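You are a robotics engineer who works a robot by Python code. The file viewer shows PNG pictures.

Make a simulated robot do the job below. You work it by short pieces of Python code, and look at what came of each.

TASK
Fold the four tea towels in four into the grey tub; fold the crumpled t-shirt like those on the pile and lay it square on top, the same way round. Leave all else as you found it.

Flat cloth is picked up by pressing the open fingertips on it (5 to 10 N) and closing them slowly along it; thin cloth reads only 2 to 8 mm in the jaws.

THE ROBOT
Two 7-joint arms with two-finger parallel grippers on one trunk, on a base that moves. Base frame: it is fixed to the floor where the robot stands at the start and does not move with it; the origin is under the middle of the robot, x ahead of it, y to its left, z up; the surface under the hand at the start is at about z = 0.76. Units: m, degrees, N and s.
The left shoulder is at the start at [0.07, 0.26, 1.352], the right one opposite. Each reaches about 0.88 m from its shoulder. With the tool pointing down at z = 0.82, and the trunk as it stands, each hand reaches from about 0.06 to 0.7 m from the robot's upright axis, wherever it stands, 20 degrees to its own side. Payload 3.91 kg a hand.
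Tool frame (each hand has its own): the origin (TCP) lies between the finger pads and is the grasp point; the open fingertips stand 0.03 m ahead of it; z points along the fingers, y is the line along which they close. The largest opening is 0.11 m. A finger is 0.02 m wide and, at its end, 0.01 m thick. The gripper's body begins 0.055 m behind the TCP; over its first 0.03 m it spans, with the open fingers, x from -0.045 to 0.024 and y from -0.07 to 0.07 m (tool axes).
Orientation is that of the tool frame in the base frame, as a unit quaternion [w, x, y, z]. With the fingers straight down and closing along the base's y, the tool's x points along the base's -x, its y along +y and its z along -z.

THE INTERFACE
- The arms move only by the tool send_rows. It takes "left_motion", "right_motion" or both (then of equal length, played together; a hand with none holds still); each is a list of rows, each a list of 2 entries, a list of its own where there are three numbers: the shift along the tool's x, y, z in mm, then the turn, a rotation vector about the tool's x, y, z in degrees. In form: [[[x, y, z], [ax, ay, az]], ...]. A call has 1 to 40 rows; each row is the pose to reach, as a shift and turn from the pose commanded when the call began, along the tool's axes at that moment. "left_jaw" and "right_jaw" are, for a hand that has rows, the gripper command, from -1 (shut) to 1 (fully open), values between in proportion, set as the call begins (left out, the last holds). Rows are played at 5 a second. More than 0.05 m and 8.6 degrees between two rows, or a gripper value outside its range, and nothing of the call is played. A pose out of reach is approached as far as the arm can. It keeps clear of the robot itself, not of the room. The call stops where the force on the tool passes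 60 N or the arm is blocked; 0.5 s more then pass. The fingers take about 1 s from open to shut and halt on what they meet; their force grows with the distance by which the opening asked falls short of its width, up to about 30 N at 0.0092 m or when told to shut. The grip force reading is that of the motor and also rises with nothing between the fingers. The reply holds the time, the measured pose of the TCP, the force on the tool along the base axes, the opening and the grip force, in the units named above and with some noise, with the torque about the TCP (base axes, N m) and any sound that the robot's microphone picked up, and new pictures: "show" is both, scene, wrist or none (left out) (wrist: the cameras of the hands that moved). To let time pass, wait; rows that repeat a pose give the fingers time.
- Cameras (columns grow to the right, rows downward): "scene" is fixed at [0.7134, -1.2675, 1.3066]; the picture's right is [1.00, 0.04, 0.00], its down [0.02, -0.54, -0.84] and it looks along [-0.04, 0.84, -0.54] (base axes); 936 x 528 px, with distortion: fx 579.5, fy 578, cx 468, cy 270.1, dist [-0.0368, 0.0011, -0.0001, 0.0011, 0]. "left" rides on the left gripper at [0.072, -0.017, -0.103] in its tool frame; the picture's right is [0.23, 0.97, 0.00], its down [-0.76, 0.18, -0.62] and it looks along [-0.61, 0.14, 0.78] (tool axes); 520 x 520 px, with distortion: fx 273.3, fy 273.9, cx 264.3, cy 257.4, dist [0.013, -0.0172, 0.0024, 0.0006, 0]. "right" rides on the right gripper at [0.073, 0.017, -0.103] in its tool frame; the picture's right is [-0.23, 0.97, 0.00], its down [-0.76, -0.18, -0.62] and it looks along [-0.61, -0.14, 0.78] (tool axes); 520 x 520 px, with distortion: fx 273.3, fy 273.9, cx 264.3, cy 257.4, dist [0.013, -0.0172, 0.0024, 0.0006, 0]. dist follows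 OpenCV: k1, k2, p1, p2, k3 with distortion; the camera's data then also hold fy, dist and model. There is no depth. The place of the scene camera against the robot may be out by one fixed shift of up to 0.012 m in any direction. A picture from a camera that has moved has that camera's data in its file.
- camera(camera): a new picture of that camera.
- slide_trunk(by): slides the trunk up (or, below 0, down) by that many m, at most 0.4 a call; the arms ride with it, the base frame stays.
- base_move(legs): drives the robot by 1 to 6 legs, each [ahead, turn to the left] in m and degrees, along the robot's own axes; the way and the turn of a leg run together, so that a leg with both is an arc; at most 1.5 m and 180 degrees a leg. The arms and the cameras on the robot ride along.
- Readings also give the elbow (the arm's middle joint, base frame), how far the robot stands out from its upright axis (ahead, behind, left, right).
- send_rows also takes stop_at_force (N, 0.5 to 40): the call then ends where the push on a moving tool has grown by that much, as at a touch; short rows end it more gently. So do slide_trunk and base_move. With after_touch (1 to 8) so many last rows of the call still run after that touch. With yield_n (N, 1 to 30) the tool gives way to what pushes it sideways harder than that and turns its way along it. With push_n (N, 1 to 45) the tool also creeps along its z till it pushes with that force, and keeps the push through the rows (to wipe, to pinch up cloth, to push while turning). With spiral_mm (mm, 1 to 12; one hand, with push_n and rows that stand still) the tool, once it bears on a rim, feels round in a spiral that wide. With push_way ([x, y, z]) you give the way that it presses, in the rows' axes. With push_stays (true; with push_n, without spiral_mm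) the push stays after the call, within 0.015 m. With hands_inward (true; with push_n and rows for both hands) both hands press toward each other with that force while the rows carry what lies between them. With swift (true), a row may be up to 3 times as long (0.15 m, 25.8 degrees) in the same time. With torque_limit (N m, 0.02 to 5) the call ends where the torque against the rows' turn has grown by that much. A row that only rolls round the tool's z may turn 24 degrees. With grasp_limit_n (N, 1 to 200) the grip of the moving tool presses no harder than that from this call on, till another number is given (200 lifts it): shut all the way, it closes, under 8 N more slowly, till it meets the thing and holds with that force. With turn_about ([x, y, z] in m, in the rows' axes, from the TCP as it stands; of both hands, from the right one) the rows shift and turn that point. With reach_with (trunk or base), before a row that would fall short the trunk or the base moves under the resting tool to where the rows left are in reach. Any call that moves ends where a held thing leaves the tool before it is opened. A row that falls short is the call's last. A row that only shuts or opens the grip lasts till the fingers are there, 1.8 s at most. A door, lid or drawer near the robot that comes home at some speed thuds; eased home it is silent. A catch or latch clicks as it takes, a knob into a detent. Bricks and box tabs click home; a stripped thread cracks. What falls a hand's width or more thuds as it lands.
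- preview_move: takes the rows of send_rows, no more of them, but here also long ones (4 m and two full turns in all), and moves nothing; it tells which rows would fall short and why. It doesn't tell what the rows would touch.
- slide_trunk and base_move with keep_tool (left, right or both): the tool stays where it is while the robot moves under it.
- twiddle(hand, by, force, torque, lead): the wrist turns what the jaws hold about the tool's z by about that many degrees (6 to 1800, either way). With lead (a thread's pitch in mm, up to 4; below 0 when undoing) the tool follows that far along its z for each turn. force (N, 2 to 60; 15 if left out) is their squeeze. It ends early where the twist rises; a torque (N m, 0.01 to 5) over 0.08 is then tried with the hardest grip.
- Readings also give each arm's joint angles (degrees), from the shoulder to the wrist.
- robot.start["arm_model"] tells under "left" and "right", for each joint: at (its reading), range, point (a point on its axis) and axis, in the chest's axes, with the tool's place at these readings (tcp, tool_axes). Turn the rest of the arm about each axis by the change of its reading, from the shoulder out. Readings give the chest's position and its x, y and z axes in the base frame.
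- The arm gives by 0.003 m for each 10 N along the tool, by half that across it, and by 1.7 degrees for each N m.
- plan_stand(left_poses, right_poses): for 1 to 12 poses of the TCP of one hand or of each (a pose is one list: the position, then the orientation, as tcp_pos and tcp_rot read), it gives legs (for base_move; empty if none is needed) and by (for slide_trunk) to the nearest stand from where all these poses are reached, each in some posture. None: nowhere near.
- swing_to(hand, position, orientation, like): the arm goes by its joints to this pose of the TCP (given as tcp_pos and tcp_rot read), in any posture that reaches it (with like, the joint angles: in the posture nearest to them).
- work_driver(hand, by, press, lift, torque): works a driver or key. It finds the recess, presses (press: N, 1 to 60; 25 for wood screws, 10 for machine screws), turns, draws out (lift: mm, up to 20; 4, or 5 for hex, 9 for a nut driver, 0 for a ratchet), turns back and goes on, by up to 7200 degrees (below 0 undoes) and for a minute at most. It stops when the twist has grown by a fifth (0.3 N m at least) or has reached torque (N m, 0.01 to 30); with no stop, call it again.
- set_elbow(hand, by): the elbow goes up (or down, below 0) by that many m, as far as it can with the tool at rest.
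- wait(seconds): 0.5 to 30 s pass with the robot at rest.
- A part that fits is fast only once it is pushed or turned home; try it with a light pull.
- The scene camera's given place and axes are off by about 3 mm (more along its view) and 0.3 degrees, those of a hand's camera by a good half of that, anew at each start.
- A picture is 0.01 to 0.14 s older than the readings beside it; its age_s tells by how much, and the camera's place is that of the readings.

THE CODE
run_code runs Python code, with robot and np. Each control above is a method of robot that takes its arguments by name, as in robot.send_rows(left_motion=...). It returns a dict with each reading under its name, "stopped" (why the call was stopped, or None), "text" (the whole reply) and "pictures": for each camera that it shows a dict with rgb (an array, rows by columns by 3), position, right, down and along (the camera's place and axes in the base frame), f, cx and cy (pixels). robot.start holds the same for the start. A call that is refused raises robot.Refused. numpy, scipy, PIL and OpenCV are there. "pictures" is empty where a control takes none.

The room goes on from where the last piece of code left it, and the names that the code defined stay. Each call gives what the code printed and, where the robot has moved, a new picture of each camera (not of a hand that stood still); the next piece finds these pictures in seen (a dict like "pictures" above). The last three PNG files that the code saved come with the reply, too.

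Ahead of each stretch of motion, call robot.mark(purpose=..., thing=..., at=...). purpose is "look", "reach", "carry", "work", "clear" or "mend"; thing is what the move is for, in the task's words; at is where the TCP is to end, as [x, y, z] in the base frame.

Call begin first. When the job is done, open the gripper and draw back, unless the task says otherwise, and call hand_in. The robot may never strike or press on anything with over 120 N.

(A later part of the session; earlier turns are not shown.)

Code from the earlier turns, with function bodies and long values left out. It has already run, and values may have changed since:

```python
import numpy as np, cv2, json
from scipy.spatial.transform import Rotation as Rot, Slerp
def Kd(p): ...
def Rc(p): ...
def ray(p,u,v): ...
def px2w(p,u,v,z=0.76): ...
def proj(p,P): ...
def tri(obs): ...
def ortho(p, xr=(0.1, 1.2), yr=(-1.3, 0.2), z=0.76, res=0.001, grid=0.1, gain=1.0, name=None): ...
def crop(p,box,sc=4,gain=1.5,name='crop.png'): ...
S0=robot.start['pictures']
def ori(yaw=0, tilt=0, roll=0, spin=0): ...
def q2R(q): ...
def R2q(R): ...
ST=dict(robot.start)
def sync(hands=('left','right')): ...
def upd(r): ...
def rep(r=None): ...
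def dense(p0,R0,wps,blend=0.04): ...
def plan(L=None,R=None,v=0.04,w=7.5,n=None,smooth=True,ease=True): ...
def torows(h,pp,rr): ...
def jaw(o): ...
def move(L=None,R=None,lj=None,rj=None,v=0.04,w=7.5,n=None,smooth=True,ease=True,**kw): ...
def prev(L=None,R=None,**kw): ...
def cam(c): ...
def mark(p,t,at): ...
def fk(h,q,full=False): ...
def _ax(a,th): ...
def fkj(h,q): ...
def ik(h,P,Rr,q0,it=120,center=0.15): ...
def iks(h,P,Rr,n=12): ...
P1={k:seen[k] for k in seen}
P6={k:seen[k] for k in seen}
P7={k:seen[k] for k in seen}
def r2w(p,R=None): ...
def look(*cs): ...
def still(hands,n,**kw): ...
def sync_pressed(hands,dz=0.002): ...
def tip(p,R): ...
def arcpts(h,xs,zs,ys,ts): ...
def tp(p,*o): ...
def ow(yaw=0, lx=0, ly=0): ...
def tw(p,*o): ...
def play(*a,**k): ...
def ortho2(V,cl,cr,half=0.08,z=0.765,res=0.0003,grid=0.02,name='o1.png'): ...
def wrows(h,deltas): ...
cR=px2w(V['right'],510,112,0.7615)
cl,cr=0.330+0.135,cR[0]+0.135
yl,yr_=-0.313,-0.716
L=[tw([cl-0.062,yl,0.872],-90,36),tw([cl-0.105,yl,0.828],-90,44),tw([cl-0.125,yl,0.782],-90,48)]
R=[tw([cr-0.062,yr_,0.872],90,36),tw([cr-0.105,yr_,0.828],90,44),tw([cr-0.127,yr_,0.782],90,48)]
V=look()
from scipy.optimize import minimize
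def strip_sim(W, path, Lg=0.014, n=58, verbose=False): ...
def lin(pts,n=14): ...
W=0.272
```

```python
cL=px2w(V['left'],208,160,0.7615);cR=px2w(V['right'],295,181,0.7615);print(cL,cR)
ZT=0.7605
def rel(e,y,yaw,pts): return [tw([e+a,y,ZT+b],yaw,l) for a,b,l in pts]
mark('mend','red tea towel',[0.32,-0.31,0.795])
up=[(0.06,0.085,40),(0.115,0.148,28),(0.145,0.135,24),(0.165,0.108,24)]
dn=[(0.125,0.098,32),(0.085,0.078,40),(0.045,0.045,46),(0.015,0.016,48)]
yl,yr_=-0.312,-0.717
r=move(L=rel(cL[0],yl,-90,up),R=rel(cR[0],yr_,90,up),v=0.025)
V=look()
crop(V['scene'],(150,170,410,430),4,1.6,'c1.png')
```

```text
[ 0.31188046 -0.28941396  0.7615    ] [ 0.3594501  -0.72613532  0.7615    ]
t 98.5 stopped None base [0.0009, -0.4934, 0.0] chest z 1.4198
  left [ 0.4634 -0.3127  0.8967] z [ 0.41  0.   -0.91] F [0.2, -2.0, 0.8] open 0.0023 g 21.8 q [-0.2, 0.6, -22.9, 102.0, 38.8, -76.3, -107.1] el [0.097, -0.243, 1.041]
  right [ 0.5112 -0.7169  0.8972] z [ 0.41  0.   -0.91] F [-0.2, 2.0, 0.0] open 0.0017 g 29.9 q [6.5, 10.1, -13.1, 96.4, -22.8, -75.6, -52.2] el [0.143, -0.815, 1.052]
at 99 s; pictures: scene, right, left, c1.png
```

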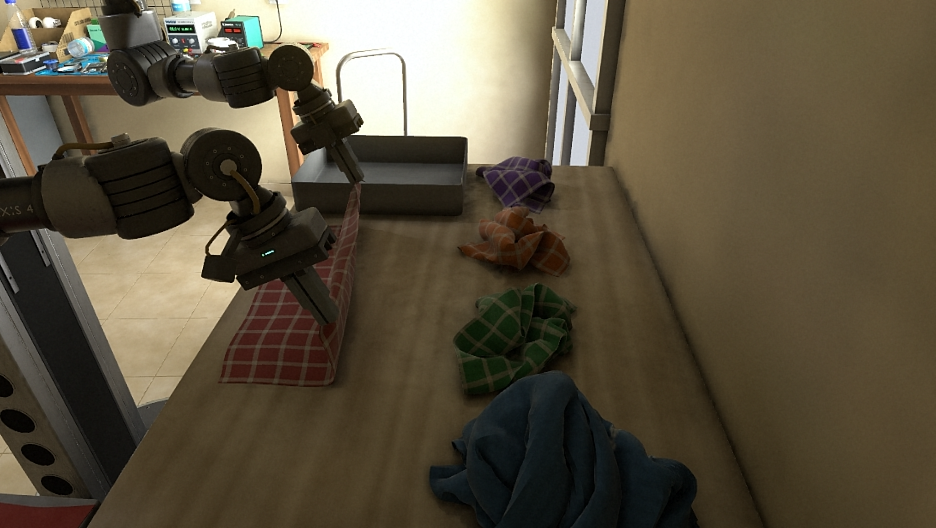

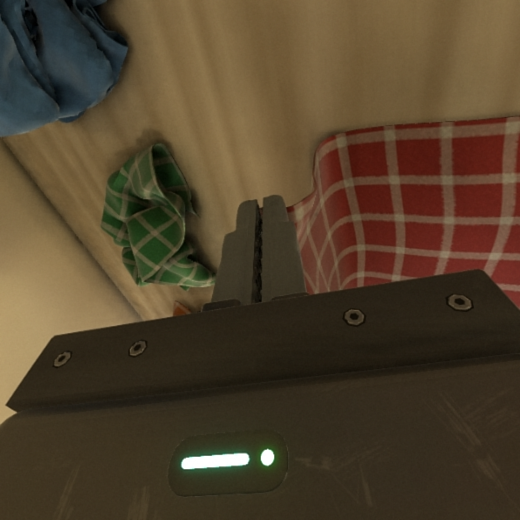

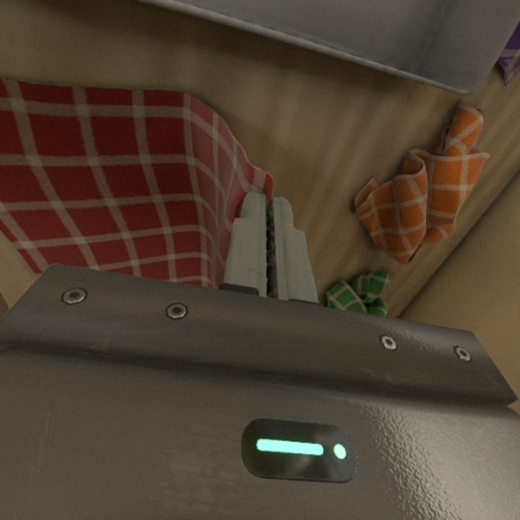

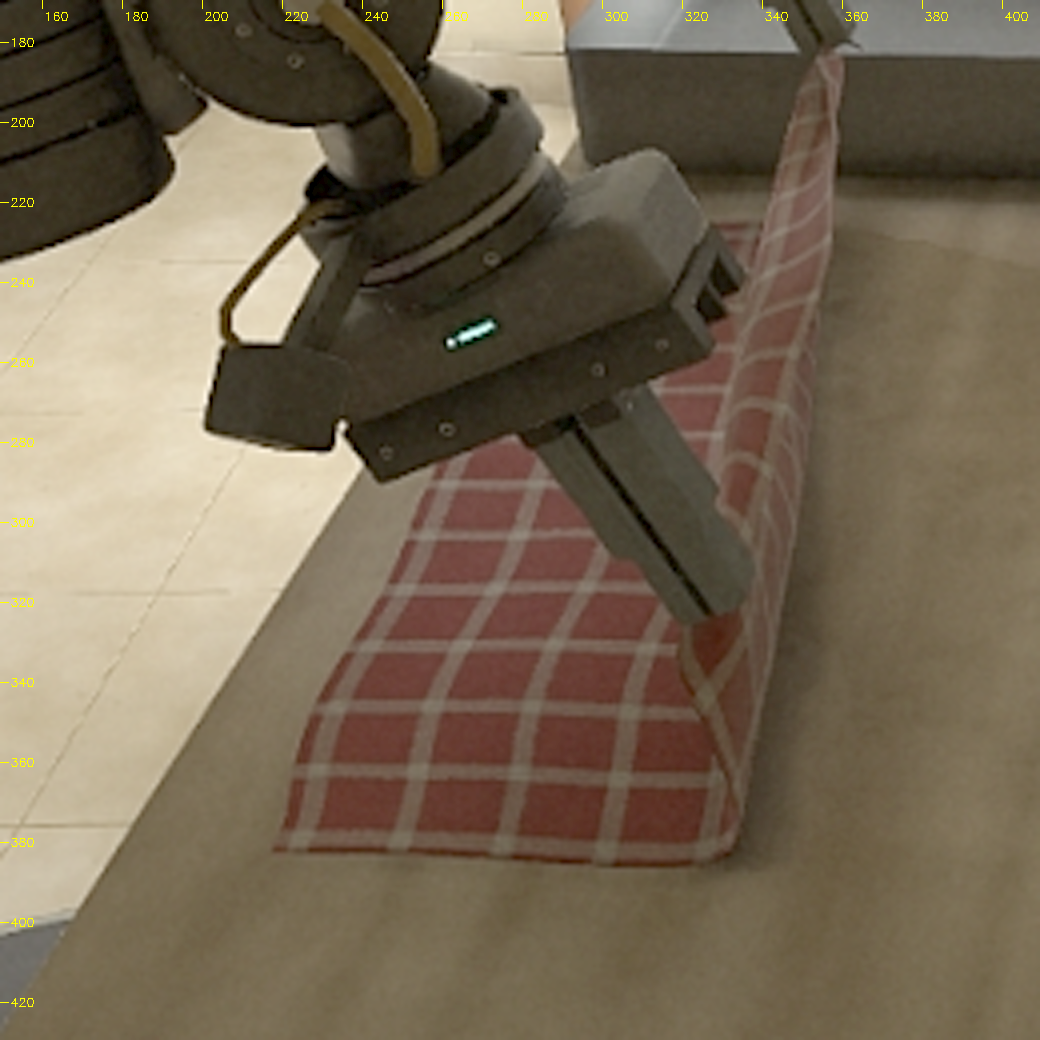

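```python
r=move(L=rel(cL[0]+0.002,yl,-90,dn),R=rel(cR[0]+0.002,yr_,90,dn),v=0.025)
V=look()
crop(V['scene'],(150,170,410,430),4,1.6,'c1.png')
```

```text
t 101.6 stopped None base [0.0009, -0.4934, 0.0] chest z 1.4199
  left [ 0.3054 -0.3121  0.7964] z [ 0.74 -0.   -0.67] F [1.0, -2.5, 1.3] open 0.0023 g 21.6 q [-29.5, 2.1, -20.0, 95.0, 19.7, -17.1, -89.8] el [-0.091, -0.232, 1.076]
  right [ 0.353  -0.7163  0.7976] z [ 0.74  0.   -0.67] F [0.2, 2.0, -0.2] open 0.0017 g 30.5 q [-8.8, 26.7, -57.9, 91.8, 42.0, -30.7, -60.3] el [0.034, -0.902, 1.072]
at 102 s; pictures: scene, right, left, c1.png
```

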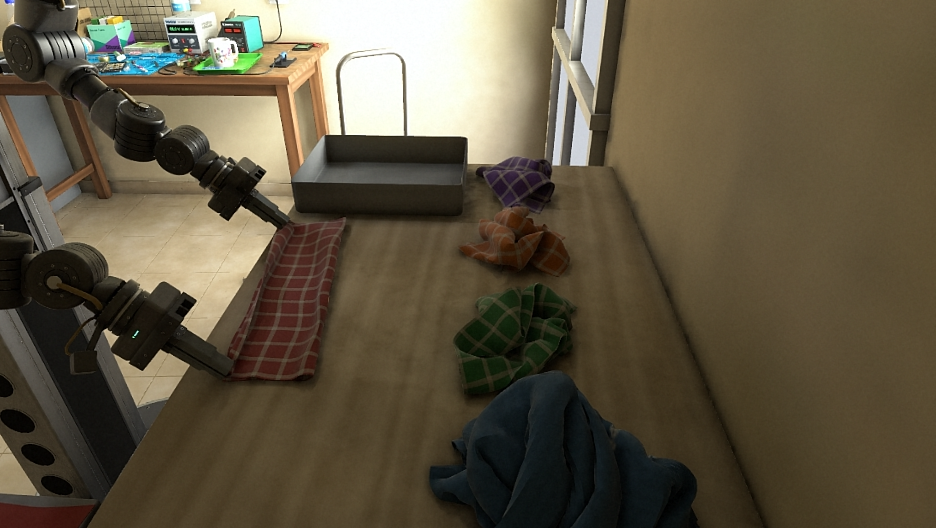

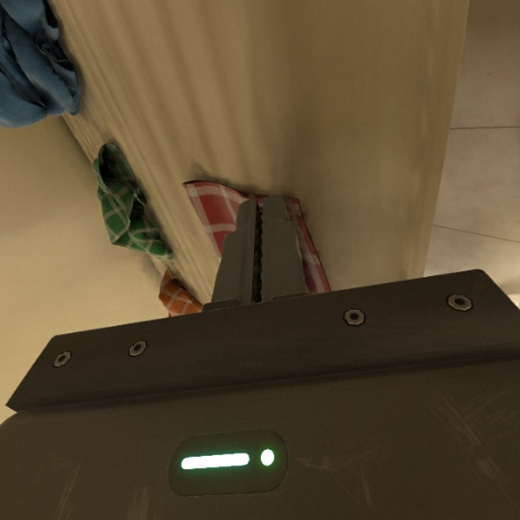

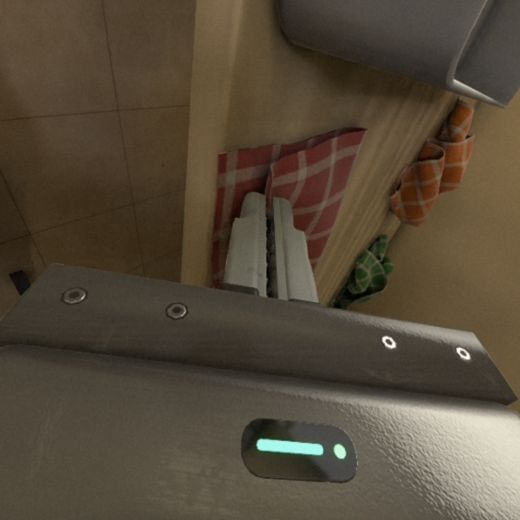

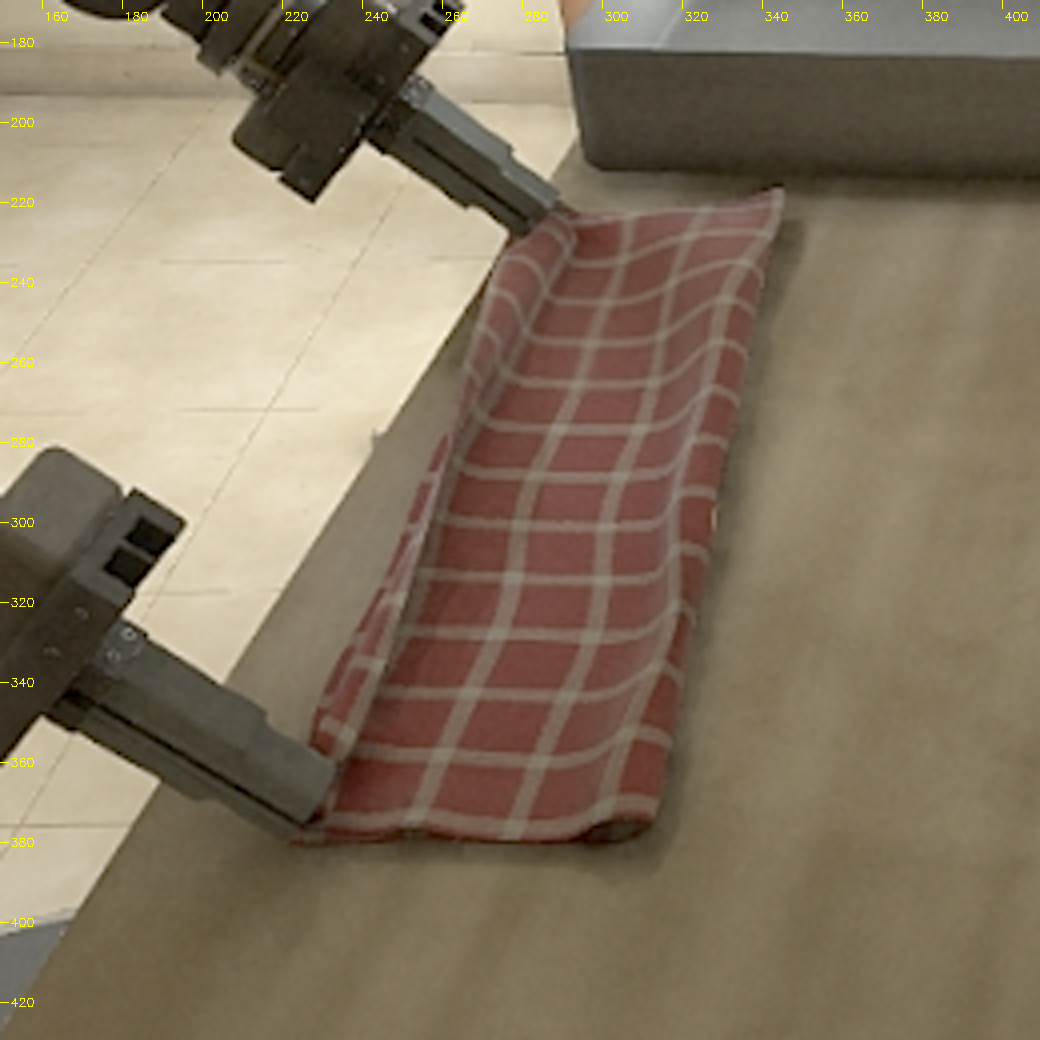

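```python
mark('clear','red tea towel',[0.27,-0.31,0.84])
r=still(('left','right'),1,left_jaw=jaw(0.012),right_jaw=jaw(0.012))
wd=[(-0.005,0.016,48),(-0.03,0.022,48),(-0.035,0.07,40)]
r=move(L=rel(cL[0]+0.002,yl,-90,wd),R=rel(cR[0]+0.002,yr_,90,wd),v=0.02)
V=look()
crop(V['scene'],(150,170,410,430),4,1.6,'c1.png')
```

```text
t 108.6 stopped None base [0.0009, -0.4934, 0.0] chest z 1.4199
  left [ 0.258  -0.3114  0.854 ] z [ 0.65 -0.   -0.76] F [0.8, -0.6, 0.8] open 0.0123 g 0.1 q [-38.2, 2.2, -21.3, 113.2, 24.5, -33.0, -97.7] el [-0.141, -0.233, 1.104]
  right [ 0.3056 -0.7169  0.8538] z [ 0.64  0.   -0.77] F [0.2, 0.3, -0.2] open 0.0118 g 0.0 q [-14.5, 30.8, -57.4, 111.0, 48.5, -45.3, -72.0] el [0.002, -0.927, 1.088]
at 109 s; pictures: scene, right, left, c1.png
```

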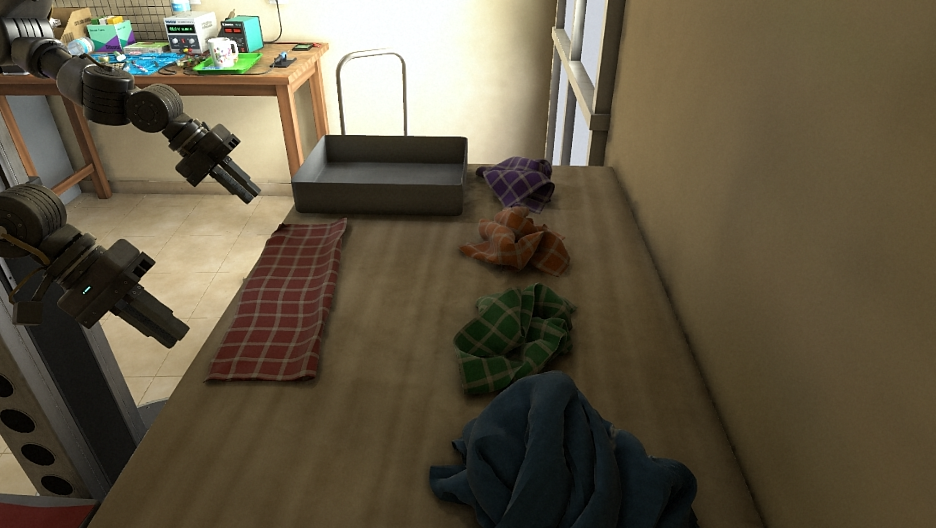

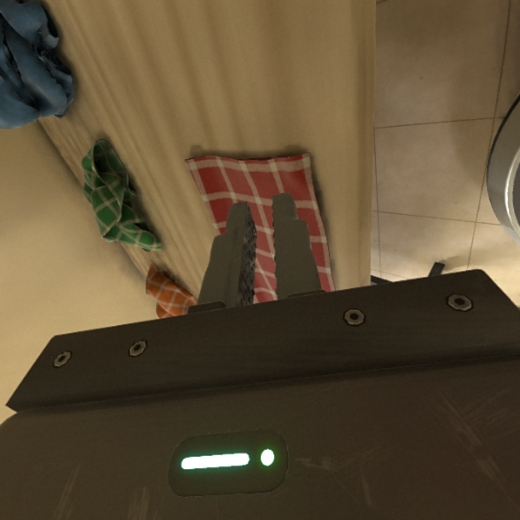

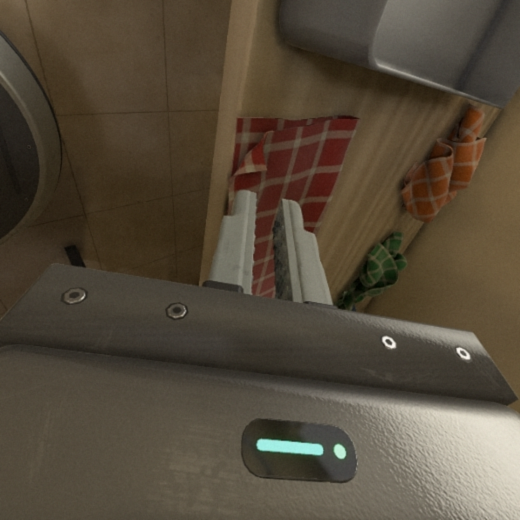

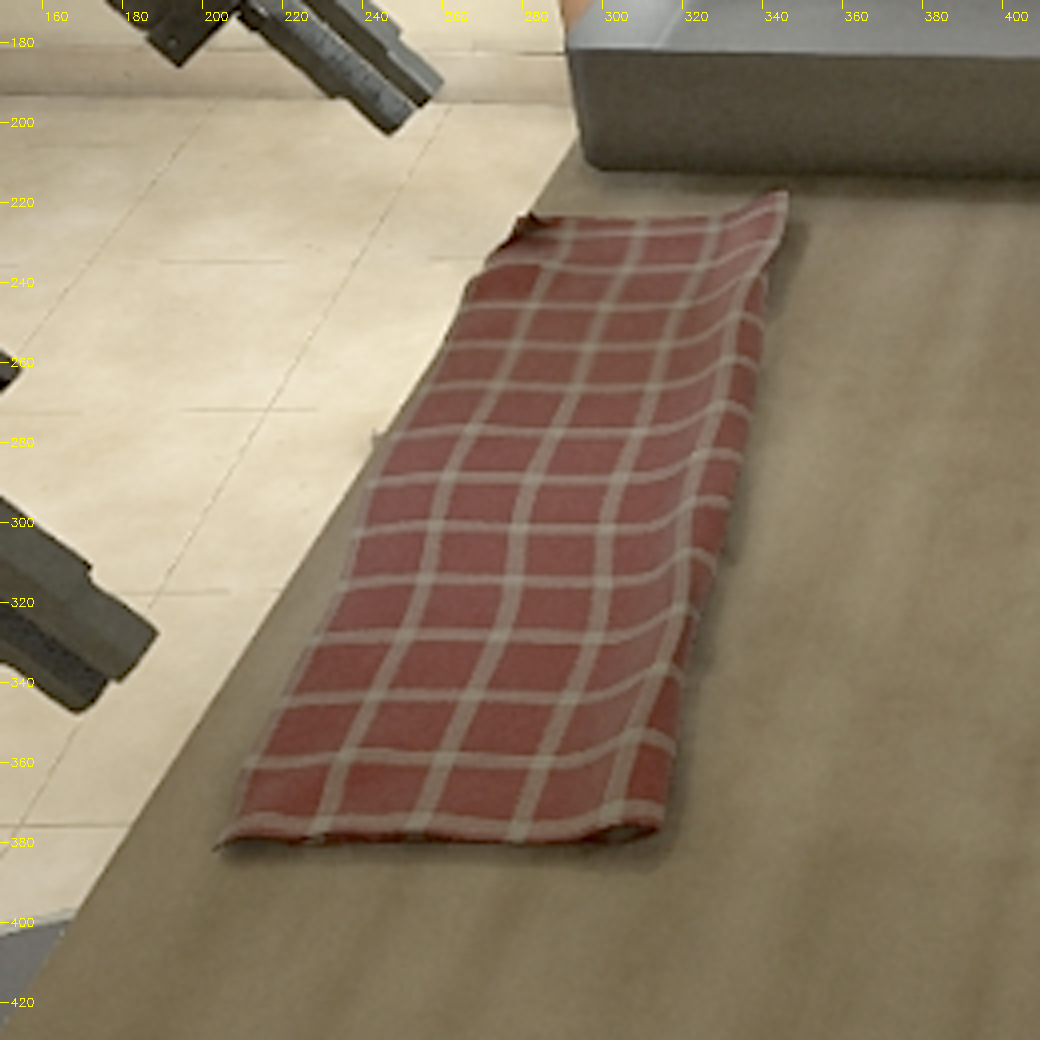

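```python
crop(V['left'],(200,90,380,250),6,1.6,'c1.png')
ortho(V['scene'],xr=(0.25,0.55),yr=(-0.8,-0.2),z=0.763,res=0.0006,grid=0.05,gain=1.5,name='o1.png')
for uv in [(237,119),(358,118)]: print(px2w(V['left'],*uv,0.763))
for uv in [(308,153),(187,159)]: print(px2w(V['right'],*uv,0.763))
W=0.41
for Lg in (0.014,0.018):
    for h in (0.13,0.145,0.16):
        print(Lg,h,strip_sim(W,lin([(0.25,0.175),(0.16,h),(0.03,0.02)]),Lg,n=70))
```

```text
[ 0.30058241 -0.28414483  0.763     ]
[ 0.44659098 -0.27785933  0.763     ]
[ 0.34009995 -0.72338249  0.763     ]
[ 0.49541458 -0.71115414  0.763     ]
0.014 0.13 {'hand': (np.float64(0.173), np.float64(0.136)), 'endx': np.float64(0.0412), 'foldx': np.float64(0.221), 'loop': np.float64(0.0108)}
0.014 0.145 {'hand': (np.float64(0.16), np.float64(0.145)), 'endx': np.float64(0.024), 'foldx': np.float64(0.213), 'loop': np.float64(0.0099)}
0.014 0.16 {'hand': (np.float64(0.151), np.float64(0.15)), 'endx': np.float64(0.0071), 'foldx': np.float64(0.204), 'loop': np.float64(0.011)}
0.018 0.13 {'hand': (np.float64(0.151), np.float64(0.122)), 'endx': np.float64(0.0378), 'foldx': np.float64(0.218), 'loop': np.float64(0.0142)}
0.018 0.145 {'hand': (np.float64(0.141), np.float64(0.127)), 'endx': np.float64(0.0237), 'foldx': np.float64(0.211), 'loop': np.float64(0.0144)}
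0.018 0.16 {'hand': (np.float64(0.141), np.float64(0.14)), 'endx': np.float64(0.0089), 'foldx': np.float64(0.203), 'loop': np.float64(0.0138)}
at 109 s; pictures: c1.png, o1.png
```

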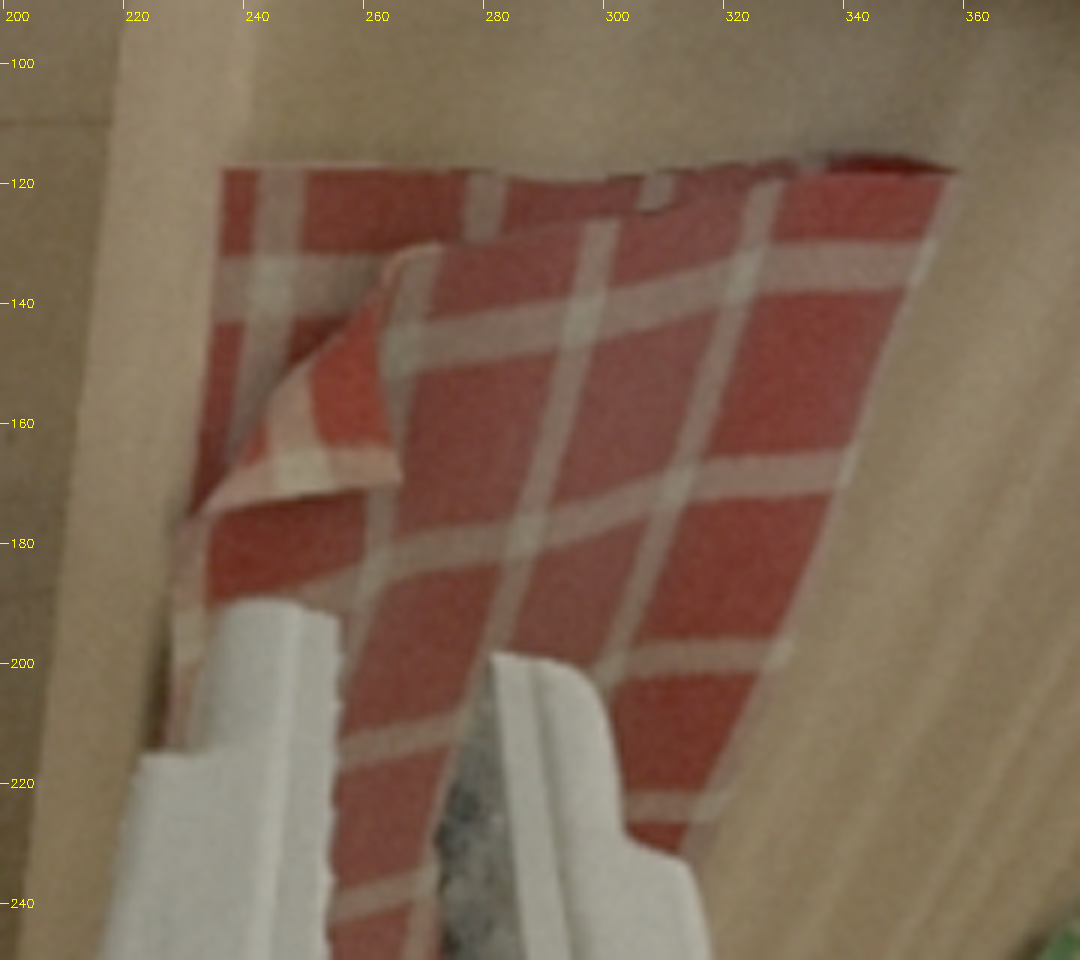

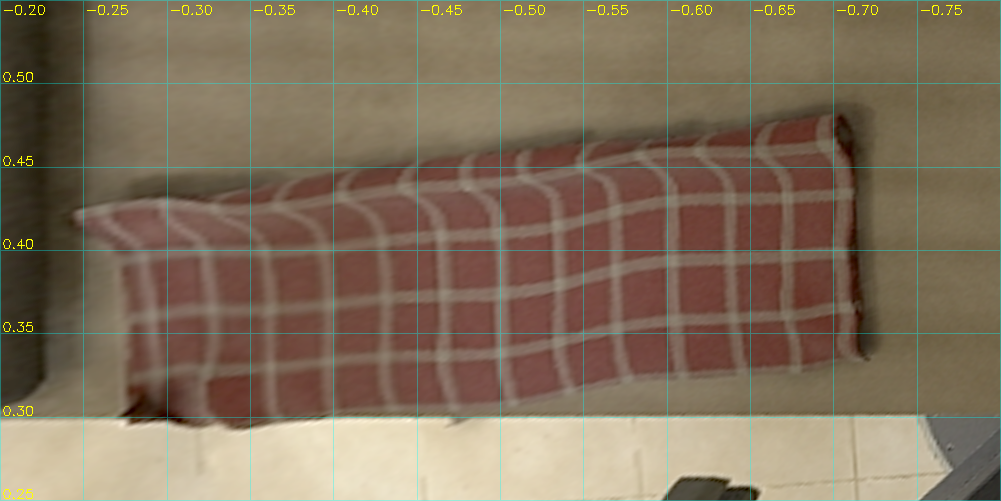

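```python
L=[tw([0.33,-0.335,0.81],-60,10),tw([0.345,-0.335,0.768],-45,0),tw([0.325,-0.312,0.7655],-45,0),tw([0.295,-0.278,0.7655],-45,0),tw([0.30,-0.24,0.87],-30,10),tw([0.36,-0.10,0.96],0,20)]
prev(L=L,v=0.03)
R=[tw([0.36,-0.55,0.86],45,10),tw([0.376,-0.305,0.81],6),tw([0.376,-0.305,0.762],6)]
prev(R=R)
print(px2w(V['left'],266,170,0.768),px2w(V['left'],262,133,0.768),px2w(V['left'],232,175,0.765))
```

```text
preview 22 rows: every row is in reach
preview 17 rows: right hand would fall short: row 6, 7, 8, 9, 10, 11, 12, 13, 14, 15, 16, 17 (row 6: the arm would meet the robot's body; short by 0.018 m and 5.0 degrees; no clear posture reaches the last pose from here; with reach_with the robot looks for a place from which the rows are in reach)
[ 0.33352253 -0.32008659  0.768     ] [ 0.32077382 -0.29127163  0.768     ] [ 0.3023087  -0.32292211  0.765     ]
at 109 s; pictures: scene
```

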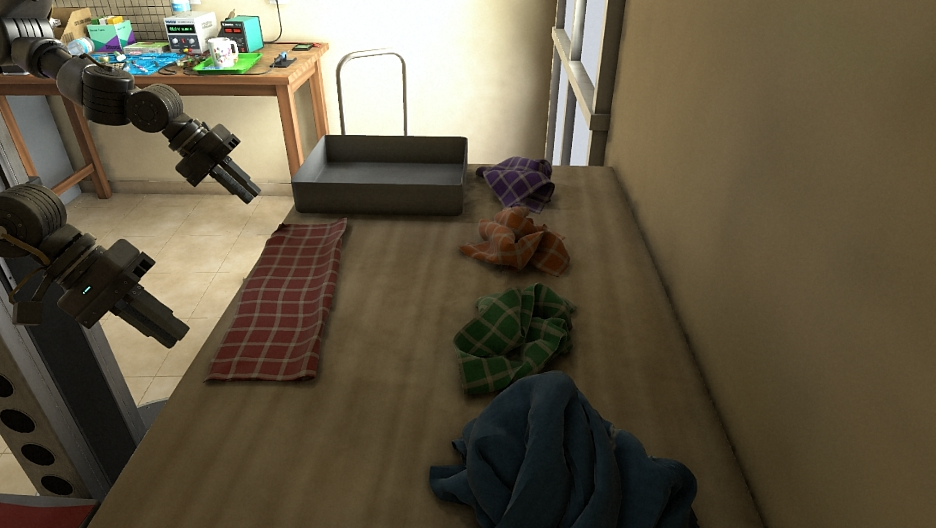

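```python
for nm,a,b in [('far-right rim',(466,186),(337,230)),]:
    print(nm,tri([(S0['scene'],*a),(S0['right'],*b)]))
print(tri([(S0['scene'],465,186),(P1['right'],329,203)]))
print(tri([(S0['scene'],466,138),(P6['left'],497,115)]),tri([(S0['scene'],466,186),(P6['left'],315,159)]))
print(tri([(S0['scene'],293,182),(P7['left'],200,131)]),tri([(S0['scene'],325,135),(P7['left'],352,82)]),tri([(S0['scene'],467,138),(P7['left'],386,198)]))
mark('mend','red tea towel',[0.295,-0.28,0.795])
L=[tw([0.335,-0.342,0.81],-65,15,8),tw([0.356,-0.345,0.772],-48,0,15),tw([0.348,-0.337,0.7655],-45,0,15),tw([0.325,-0.312,0.7655],-45,0,15),tw([0.296,-0.280,0.7665],-45,0,15),tw([0.285,-0.272,0.81],-45,0,15)]
r=move(L=L,v=0.02,lj=0)
V=look('left','scene')
crop(V['left'],(140,60,400,260),4,1.6,'c1.png')
```

```text
far-right rim (array([ 0.66103052, -0.23523485,  0.82873288]), [0.0044, 0.0044])
(array([ 0.65913553, -0.23302862,  0.82842713]), [0.0039, 0.0039])
(array([0.65020167, 0.02860765, 0.83005158]), [0.0032, 0.0032]) (array([ 0.65907271, -0.23617504,  0.82632857]), [0.0076, 0.0076])
(array([ 0.31784801, -0.22406339,  0.82892181]), [0.0009, 0.0009]) (array([0.32185483, 0.03622598, 0.83623372]), [0.0049, 0.0049]) (array([0.65204147, 0.02986501, 0.82835848]), [0.0044, 0.0044])
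!! left off [ 0.0438 -0.0672 -0.0034] 22.1
t 111.0 stopped None base [0.0009, -0.4934, 0.0] chest z 1.4205
  left [ 0.3288 -0.347   0.8356] z [ 0.24  0.16 -0.96] F [-0.3, -0.5, 0.3] open 0.0 g 21.8 q [-8.3, -7.4, -35.0, 96.1, 83.0, -63.5, -113.7] el [0.042, -0.302, 1.048]
  right [ 0.3054 -0.7163  0.854 ] z [ 0.65  0.   -0.76] F [0.4, 0.3, 0.3] open 0.0118 g 0.1 q [-14.5, 30.7, -57.4, 110.8, 48.5, -45.1, -71.9] el [0.003, -0.927, 1.088]
  >> ["left hand out of reach, approached as far as the arm can: row 6 (row 6: the arm would meet the robot's body; short by 0.007 m and 3.0 degrees)", ]
at 111 s; pictures: scene, left, c1.png
```

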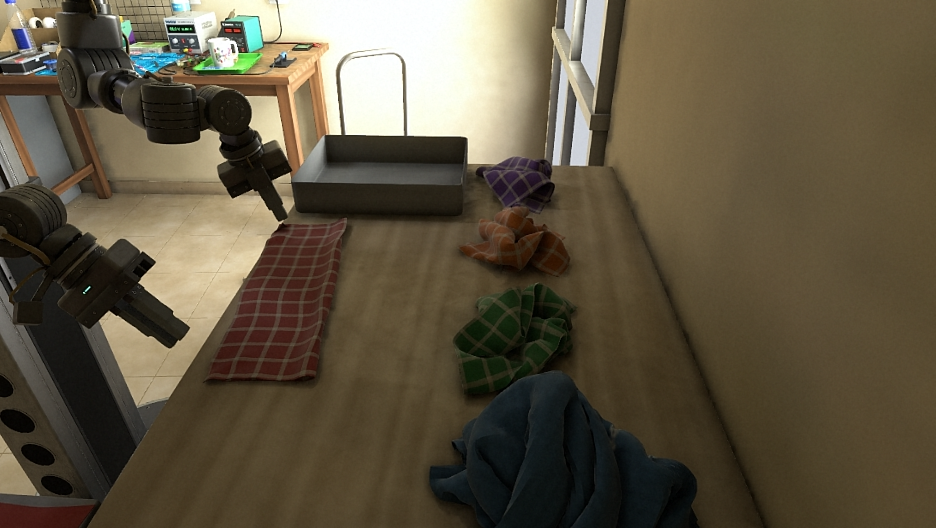

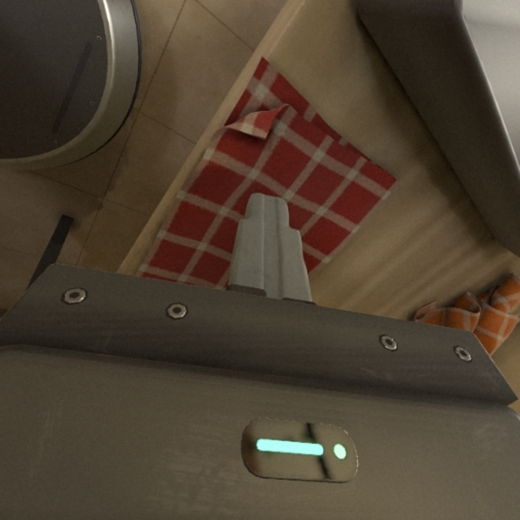

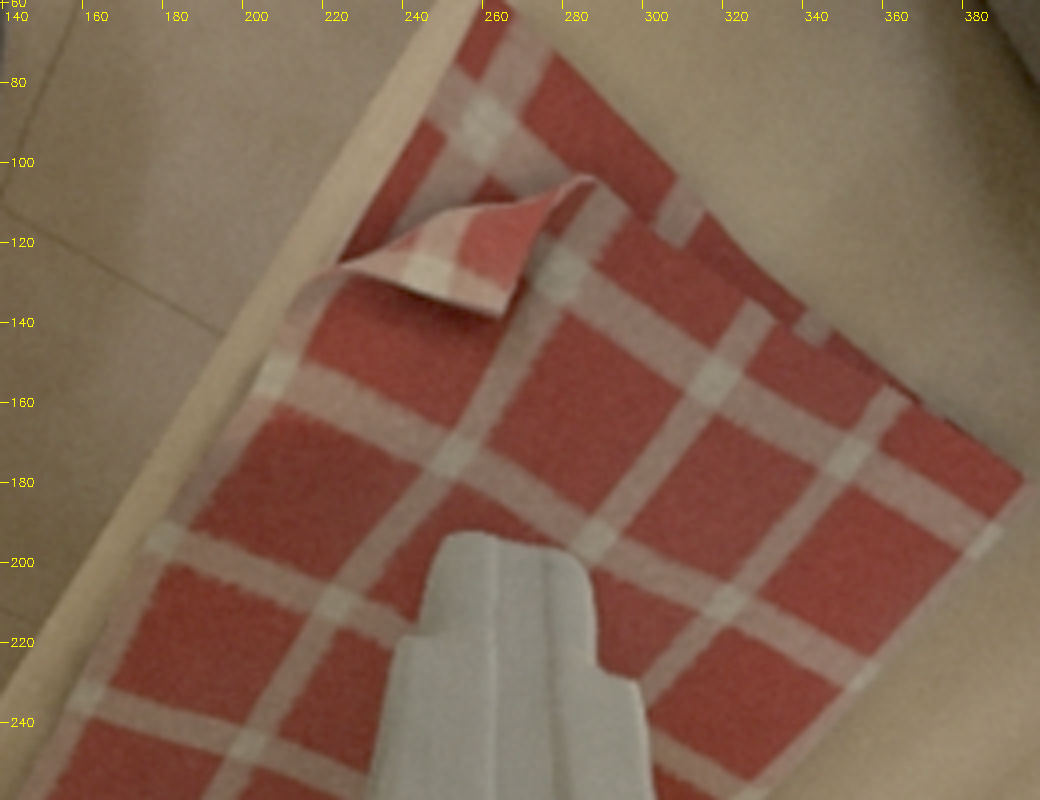

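```python
class Short(Exception): pass
def check(out):
    a={}
    for h,(pp,rr) in out.items():
        idx=np.unique(np.linspace(0,len(pp)-1,min(40,len(pp))).round().astype(int))
        a[h+'_motion']=torows(h,pp[idx],rr[idx])
    return robot.preview_move(**a)['text']
def move(L=None,R=None,lj=None,rj=None,v=0.04,w=7.5,n=None,smooth=True,ease=True,force=False,**kw):
    out=plan(L,R,v,w,n,smooth,ease)
    if not force:
        t=check(out)
        if 'every row is in reach' not in t: raise Short(t)
    return play(out,lj,rj,**kw)
print(tri([(V['left'],265,138),(look('left')['left'],265,138)]) if 0 else px2w(V['left'],265,138,0.772))
L=[tw([0.350,-0.340,0.785],-45),tw([0.347,-0.336,0.7655],-45),tw([0.325,-0.312,0.7650],-45),tw([0.296,-0.280,0.7660],-45),tw([0.288,-0.272,0.81],-45)]
r=move(L=L,v=0.02)
V=look('left','scene')
crop(V['left'],(140,60,400,260),4,1.6,'c1.png')
```

```text
[ 0.32521594 -0.31433357  0.772     ]
Traceback (most recent call last):
  File "code49", line 17, in <module>
    r=move(L=L,v=0.02)
  File "code49", line 13, in move
    if 'every row is in reach' not in t: raise Short(t)
                                         ^^^^^^^^^^^^^^
Short: left hand would fall short: row 1, 2, 3, 4, 5 (row 1: the arm would meet the robot's body; short by 0.005 m and 3.0 degrees; another posture of the arm reaches the last pose; with reach_with the robot looks for a place from which the rows are in reach)
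at 111 s; pictures: scene
```

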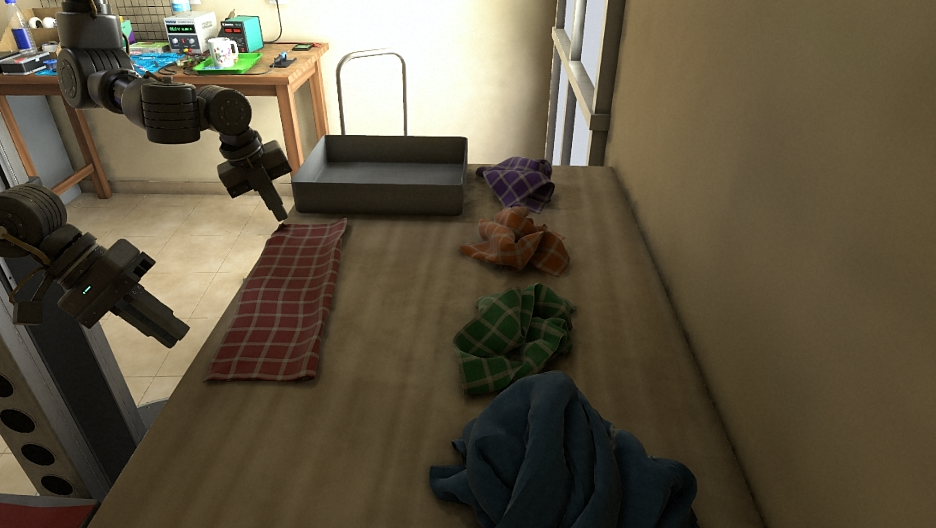

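```python
for yaw in (-62,-80):
    L=[tw([0.345,-0.338,0.80],yaw,8,0),tw([0.347,-0.336,0.7655],yaw),tw([0.325,-0.312,0.7650],yaw),tw([0.296,-0.280,0.7660],yaw),tw([0.288,-0.272,0.81],yaw)]
    prev(L=L,v=0.02)
def w2c(P,R_):
    c=np.array(ST['chest position']);h=ST['robot x, y, heading'][2];Rz=Rot.from_euler('z',-h,degrees=True)
    return Rz.apply(np.array(P)-c),Rz*R_
def goodq(h,P,R_,q0=[5,5,-15,90,0,-85,0]):
    return ik(h,*w2c(P,R_),q0,it=80)
print(goodq('left',[0.35,-0.34,0.83],ow(-45)))
```

```text
preview 11 rows: every row is in reach
preview 12 rows: every row is in reach
(array([ -6.01823438,   1.62169538, -17.72929656,  98.04480336,
        -9.11801038, -91.85082371, -18.08898478]), np.float64(2.1277864358076989e-16), np.float64(23.149176294012292), array([ 0.05942577,  0.26154111, -0.37947625]))
at 111 s; pictures: scene
```

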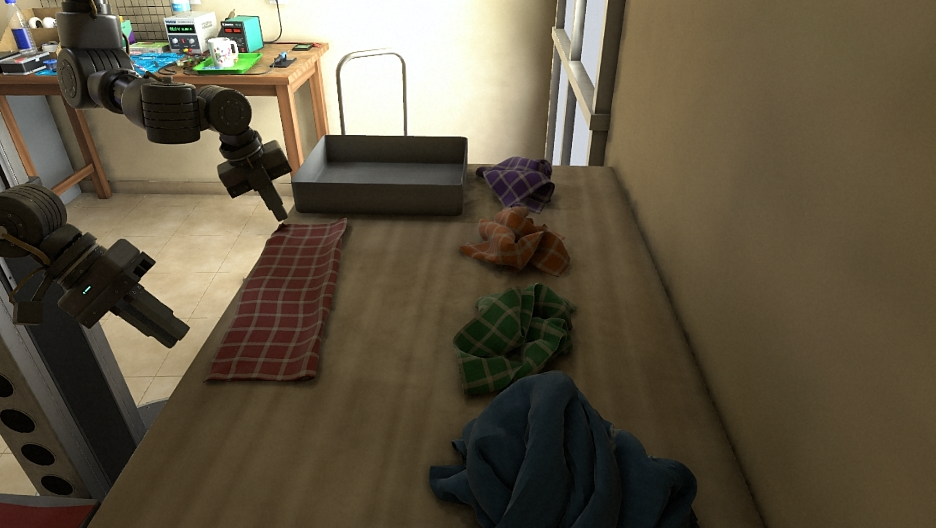

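```python
yaw=-62
L=[tw([0.345,-0.338,0.80],yaw,8,0),tw([0.345,-0.335,0.7655],yaw),tw([0.323,-0.312,0.7650],yaw),tw([0.296,-0.280,0.7660],yaw),tw([0.288,-0.272,0.82],yaw)]
r=move(L=L,v=0.02)
V=look('left','scene')
crop(V['scene'],(230,190,370,290),7,1.6,'c1.png')
```

```text
t 113.9 stopped None base [0.0009, -0.4934, 0.0] chest z 1.4201
  left [ 0.2893 -0.2713  0.8502] z [ 0.  0. -1.] F [-0.3, -0.2, -0.1] open 0.0 g 21.6 q [-8.5, 14.9, -37.9, 108.8, 65.4, -96.9, -87.4] el [0.039, -0.156, 1.05]
  right [ 0.3058 -0.7167  0.8537] z [ 0.65  0.   -0.76] F [0.0, 0.4, -0.2] open 0.0118 g 0.1 q [-14.5, 30.7, -57.4, 110.8, 48.6, -45.1, -72.0] el [0.002, -0.927, 1.088]
at 114 s; pictures: scene, left, c1.png
```

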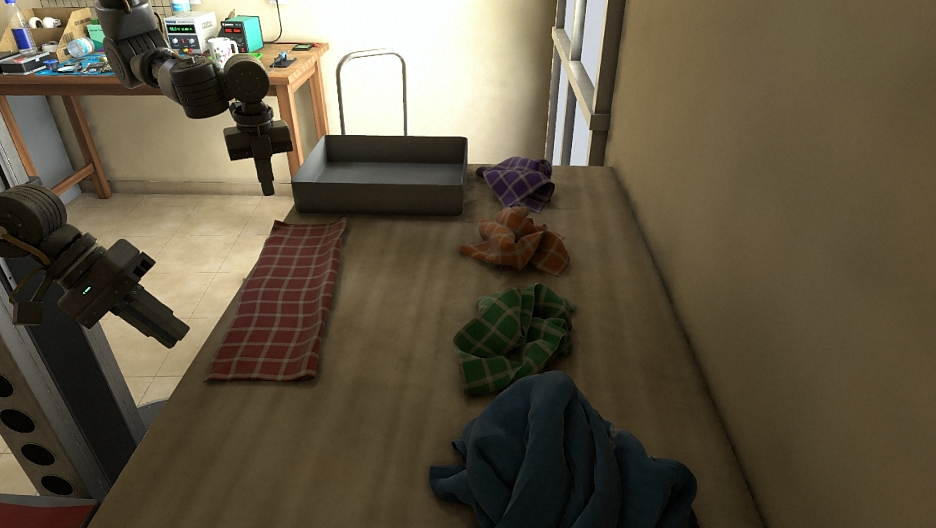

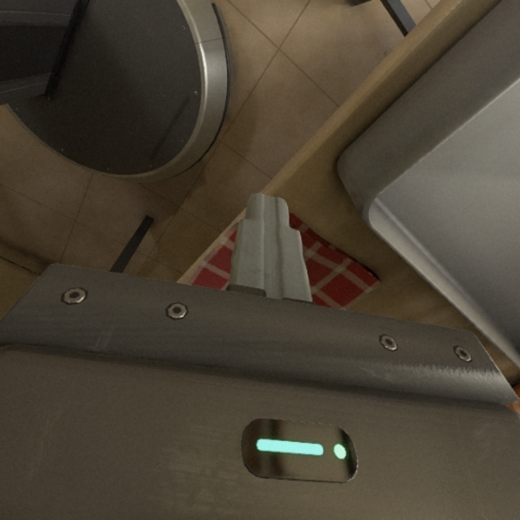

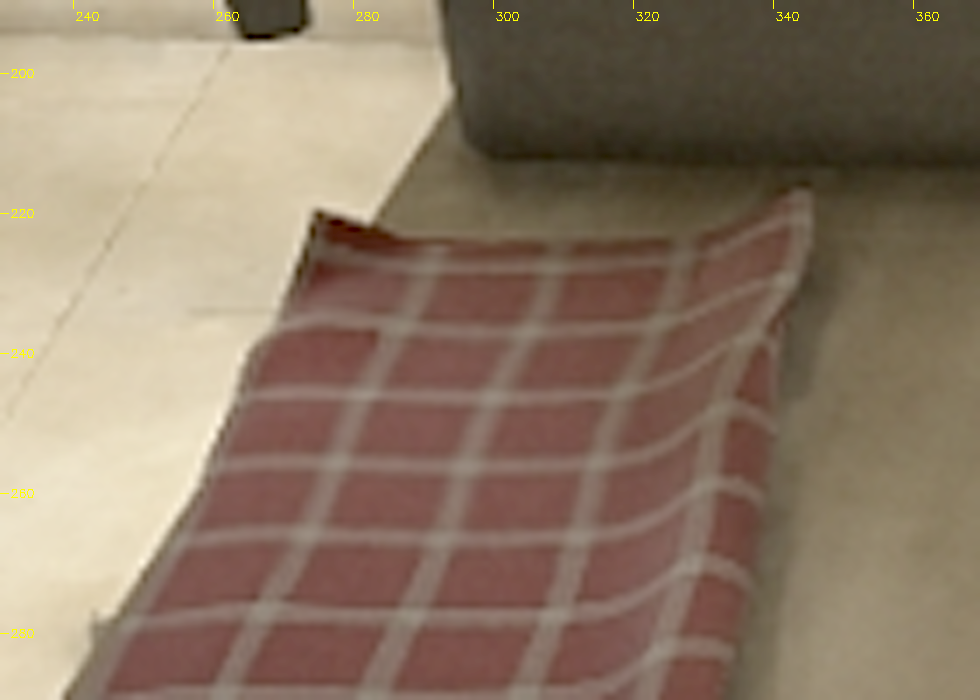

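```python
L=[tw([0.33,-0.17,0.90],-30,10),tw([0.42,-0.04,0.95],0,20)]
R=[tw([0.37,-0.58,0.84],45,10),tw([0.374,-0.305,0.80],6)]
prev(L=L,R=R)
for z in (0,-0.1,-0.15):
    for P,o in (([0.374,-0.305,0.79],ow(6)),([0.374,-0.305,0.79],ow(45))):
        c,R_=w2c(P,o); print(z,ik('right',c-[0,0,z],R_,[20,0,-40,70,0,-80,20],it=80))
```

```text
preview 16 rows: right hand would fall short: row 12, 13, 14, 15, 16 (row 12: the arm would meet the robot's body; short by 0.02 m and 3.0 degrees; no clear posture reaches the last pose from here; it does with the tool turned by [30.0, 3.0, 0.0] degrees about the base axes; with reach_with the robot looks for a place from which the rows are in reach)
0 (array([ 31.84984043, -22.        , -59.08333624,  20.34037686,
       -26.29781384, -59.89522967,  80.04836308]), np.float64(0.16685314078159952), np.float64(1.0), array([ 0.26324016, -0.0936569 , -0.28092406]))
0 (array([ 32.71925424, -22.        , -57.41216034,  13.44134778,
       -20.7136236 , -56.38459591,  35.17964113]), np.float64(0.21570338101388706), np.float64(1.0), array([ 0.26822407, -0.09409914, -0.27769209]))
-0.1 (array([ 21.34026563, -22.        , -49.53668158,  54.69160708,
       -12.30160706, -88.22398171,  60.82135259]), np.float64(0.0760008921929064), np.float64(1.0), array([ 0.21304377, -0.09645804, -0.31102406]))
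-0.1 (array([ 22.17977667, -22.        , -48.79573572,  53.9173674 ,
       -18.42227925, -87.81817205,  27.28782255]), np.float64(0.07481884419549964), np.float64(1.0), array([ 0.21790406, -0.09670138, -0.30886875]))
-0.15 (array([ 19.83221184, -22.        , -52.08912948,  65.21467985,
         3.19503513, -98.05317936,  47.55793139]), np.float64(0.07533549296994979), np.float64(1.0), array([ 0.20369088, -0.09564759, -0.3147404 ]))
-0.15 (array([ 19.82623245, -22.        , -50.84142882,  65.23039864,
        -1.63715608, -98.05188487,  12.29135798]), np.float64(0.07520361227298916), np.float64(1.0), array([ 0.20420714, -0.09603843, -0.31472415]))
at 114 s; pictures: scene
```

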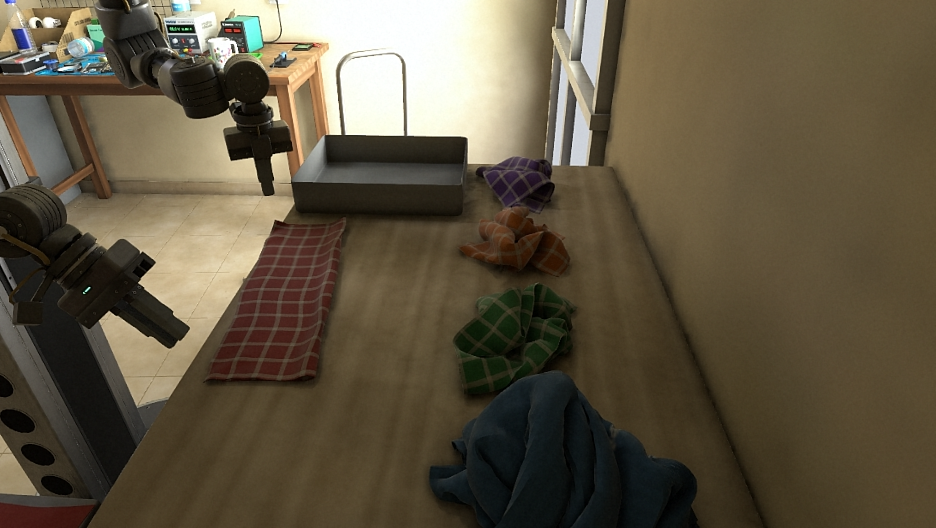

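```python
mark('reach','red tea towel',[0.416,-0.695,0.792])
r=upd(robot.base_move(legs=[[0,-22]])); sync(); rep()
L=[tw([0.39,-0.55,0.83],-25),tw([0.416,-0.695,0.80],5)]
prev(L=L)
prev(L=L+[tw([0.416,-0.695,0.76],5)])
```

```text
t 115.8 stopped None base [0.001, -0.4976, -22.2] chest z 1.4201
  left [ 0.3515 -0.3965  0.8496] z [-0. -0. -1.] F [-0.4, -0.1, 0.1] open 0.0 g 21.9 q [-8.6, 14.6, -37.7, 108.7, 65.4, -96.8, -87.7] el [0.162, -0.197, 1.05]
  right [ 0.2006 -0.8149  0.8541] z [ 0.6  -0.24 -0.76] F [0.2, 0.2, -0.1] open 0.0118 g 0.0 q [-14.5, 30.7, -57.4, 110.9, 48.5, -45.2, -72.1] el [-0.159, -0.896, 1.088]
preview 14 rows: left hand would fall short: row 12 (row 12: the arm would meet the robot's body; short by 0.01 m and 2.0 degrees; another posture of the arm reaches the last pose; with reach_with the robot looks for a place from which the rows are in reach)
preview 15 rows: left hand would fall short: row 12 (row 12: the arm would meet the robot's body; short by 0.042 m and 7.0 degrees; another posture of the arm reaches the last pose; with reach_with the robot looks for a place from which the rows are in reach)
at 116 s; pictures: scene, right, left
```

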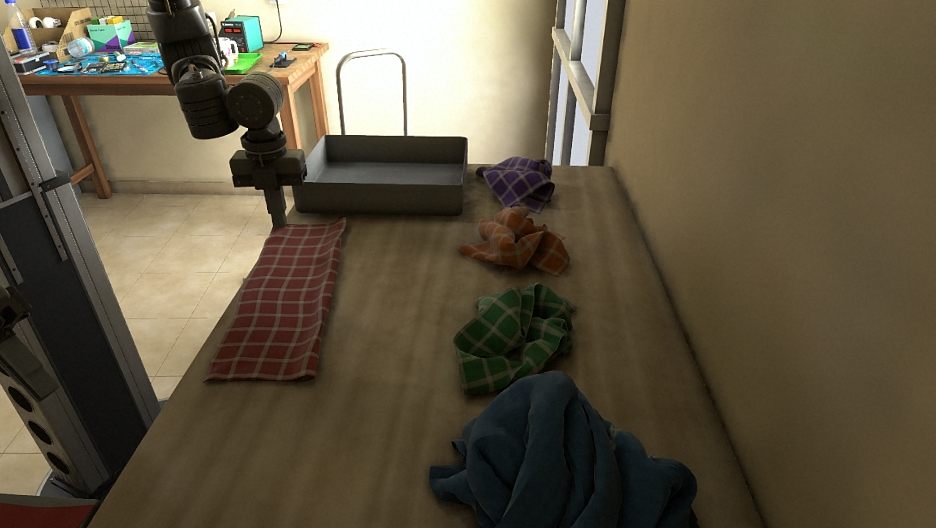

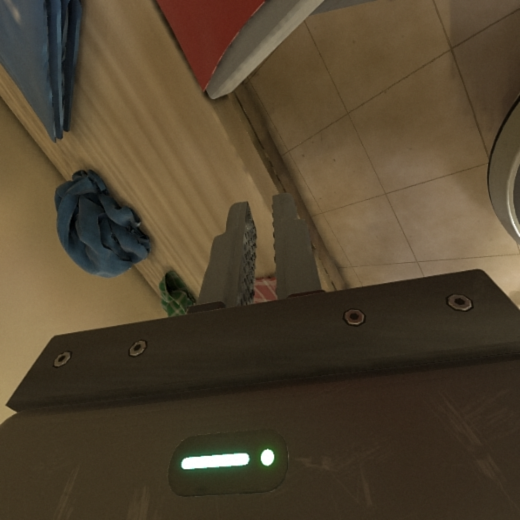

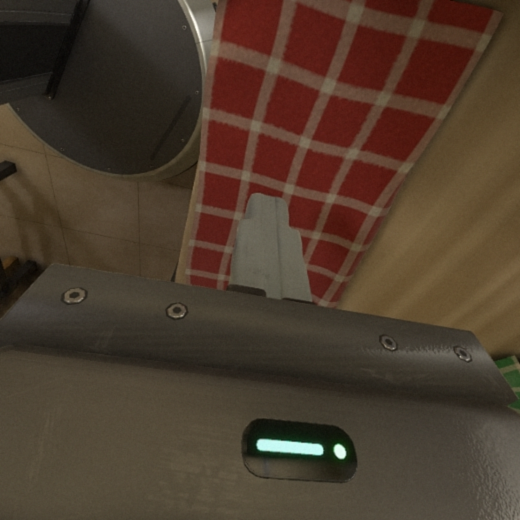

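```python
def swing(h,P,R_,q0=None):
    q,e,m,el=goodq(h,P,R_,q0 or [15,0,-25,80,0,-85,20]); print('like',q.round(0),round(e,4),round(m))
    r=upd(robot.swing_to(hand=h,position=[float(x) for x in P],orientation=R2q(R_),like=q.round(1).tolist())); sync((h,)); rep(r); return r
r=swing('left',[0.416,-0.695,0.865],ow(5))
V=look('left','scene')
ortho(V['left'],xr=(0.31,0.53),yr=(-0.78,-0.56),z=0.763,res=0.0003,grid=0.02,gain=1.5,name='o1.png')
```

```text
like [ 18. -14. -36.  68.   9. -90.  56.] 0.0 9
Traceback (most recent call last):
  File "code54", line 5, in <module>
    r=swing('left',[0.416,-0.695,0.865],ow(5))
  File "code54", line 4, in swing
    r=upd(robot.swing_to(hand=h,position=[float(x) for x in P],orientation=R2q(R_),like=q.round(1).tolist())); sync((h,)); rep(r); return r
          ~~~~~~~~~~~~~~^^^^^^^^^^^^^^^^^^^^^^^^^^^^^^^^^^^^^^^^^^^^^^^^^^^^^^^^^^^^^^^^^^^^^^^^^^^^^^^^^^^^
Refused: it found no way there; nothing moved
at 116 s; pictures: scene
```

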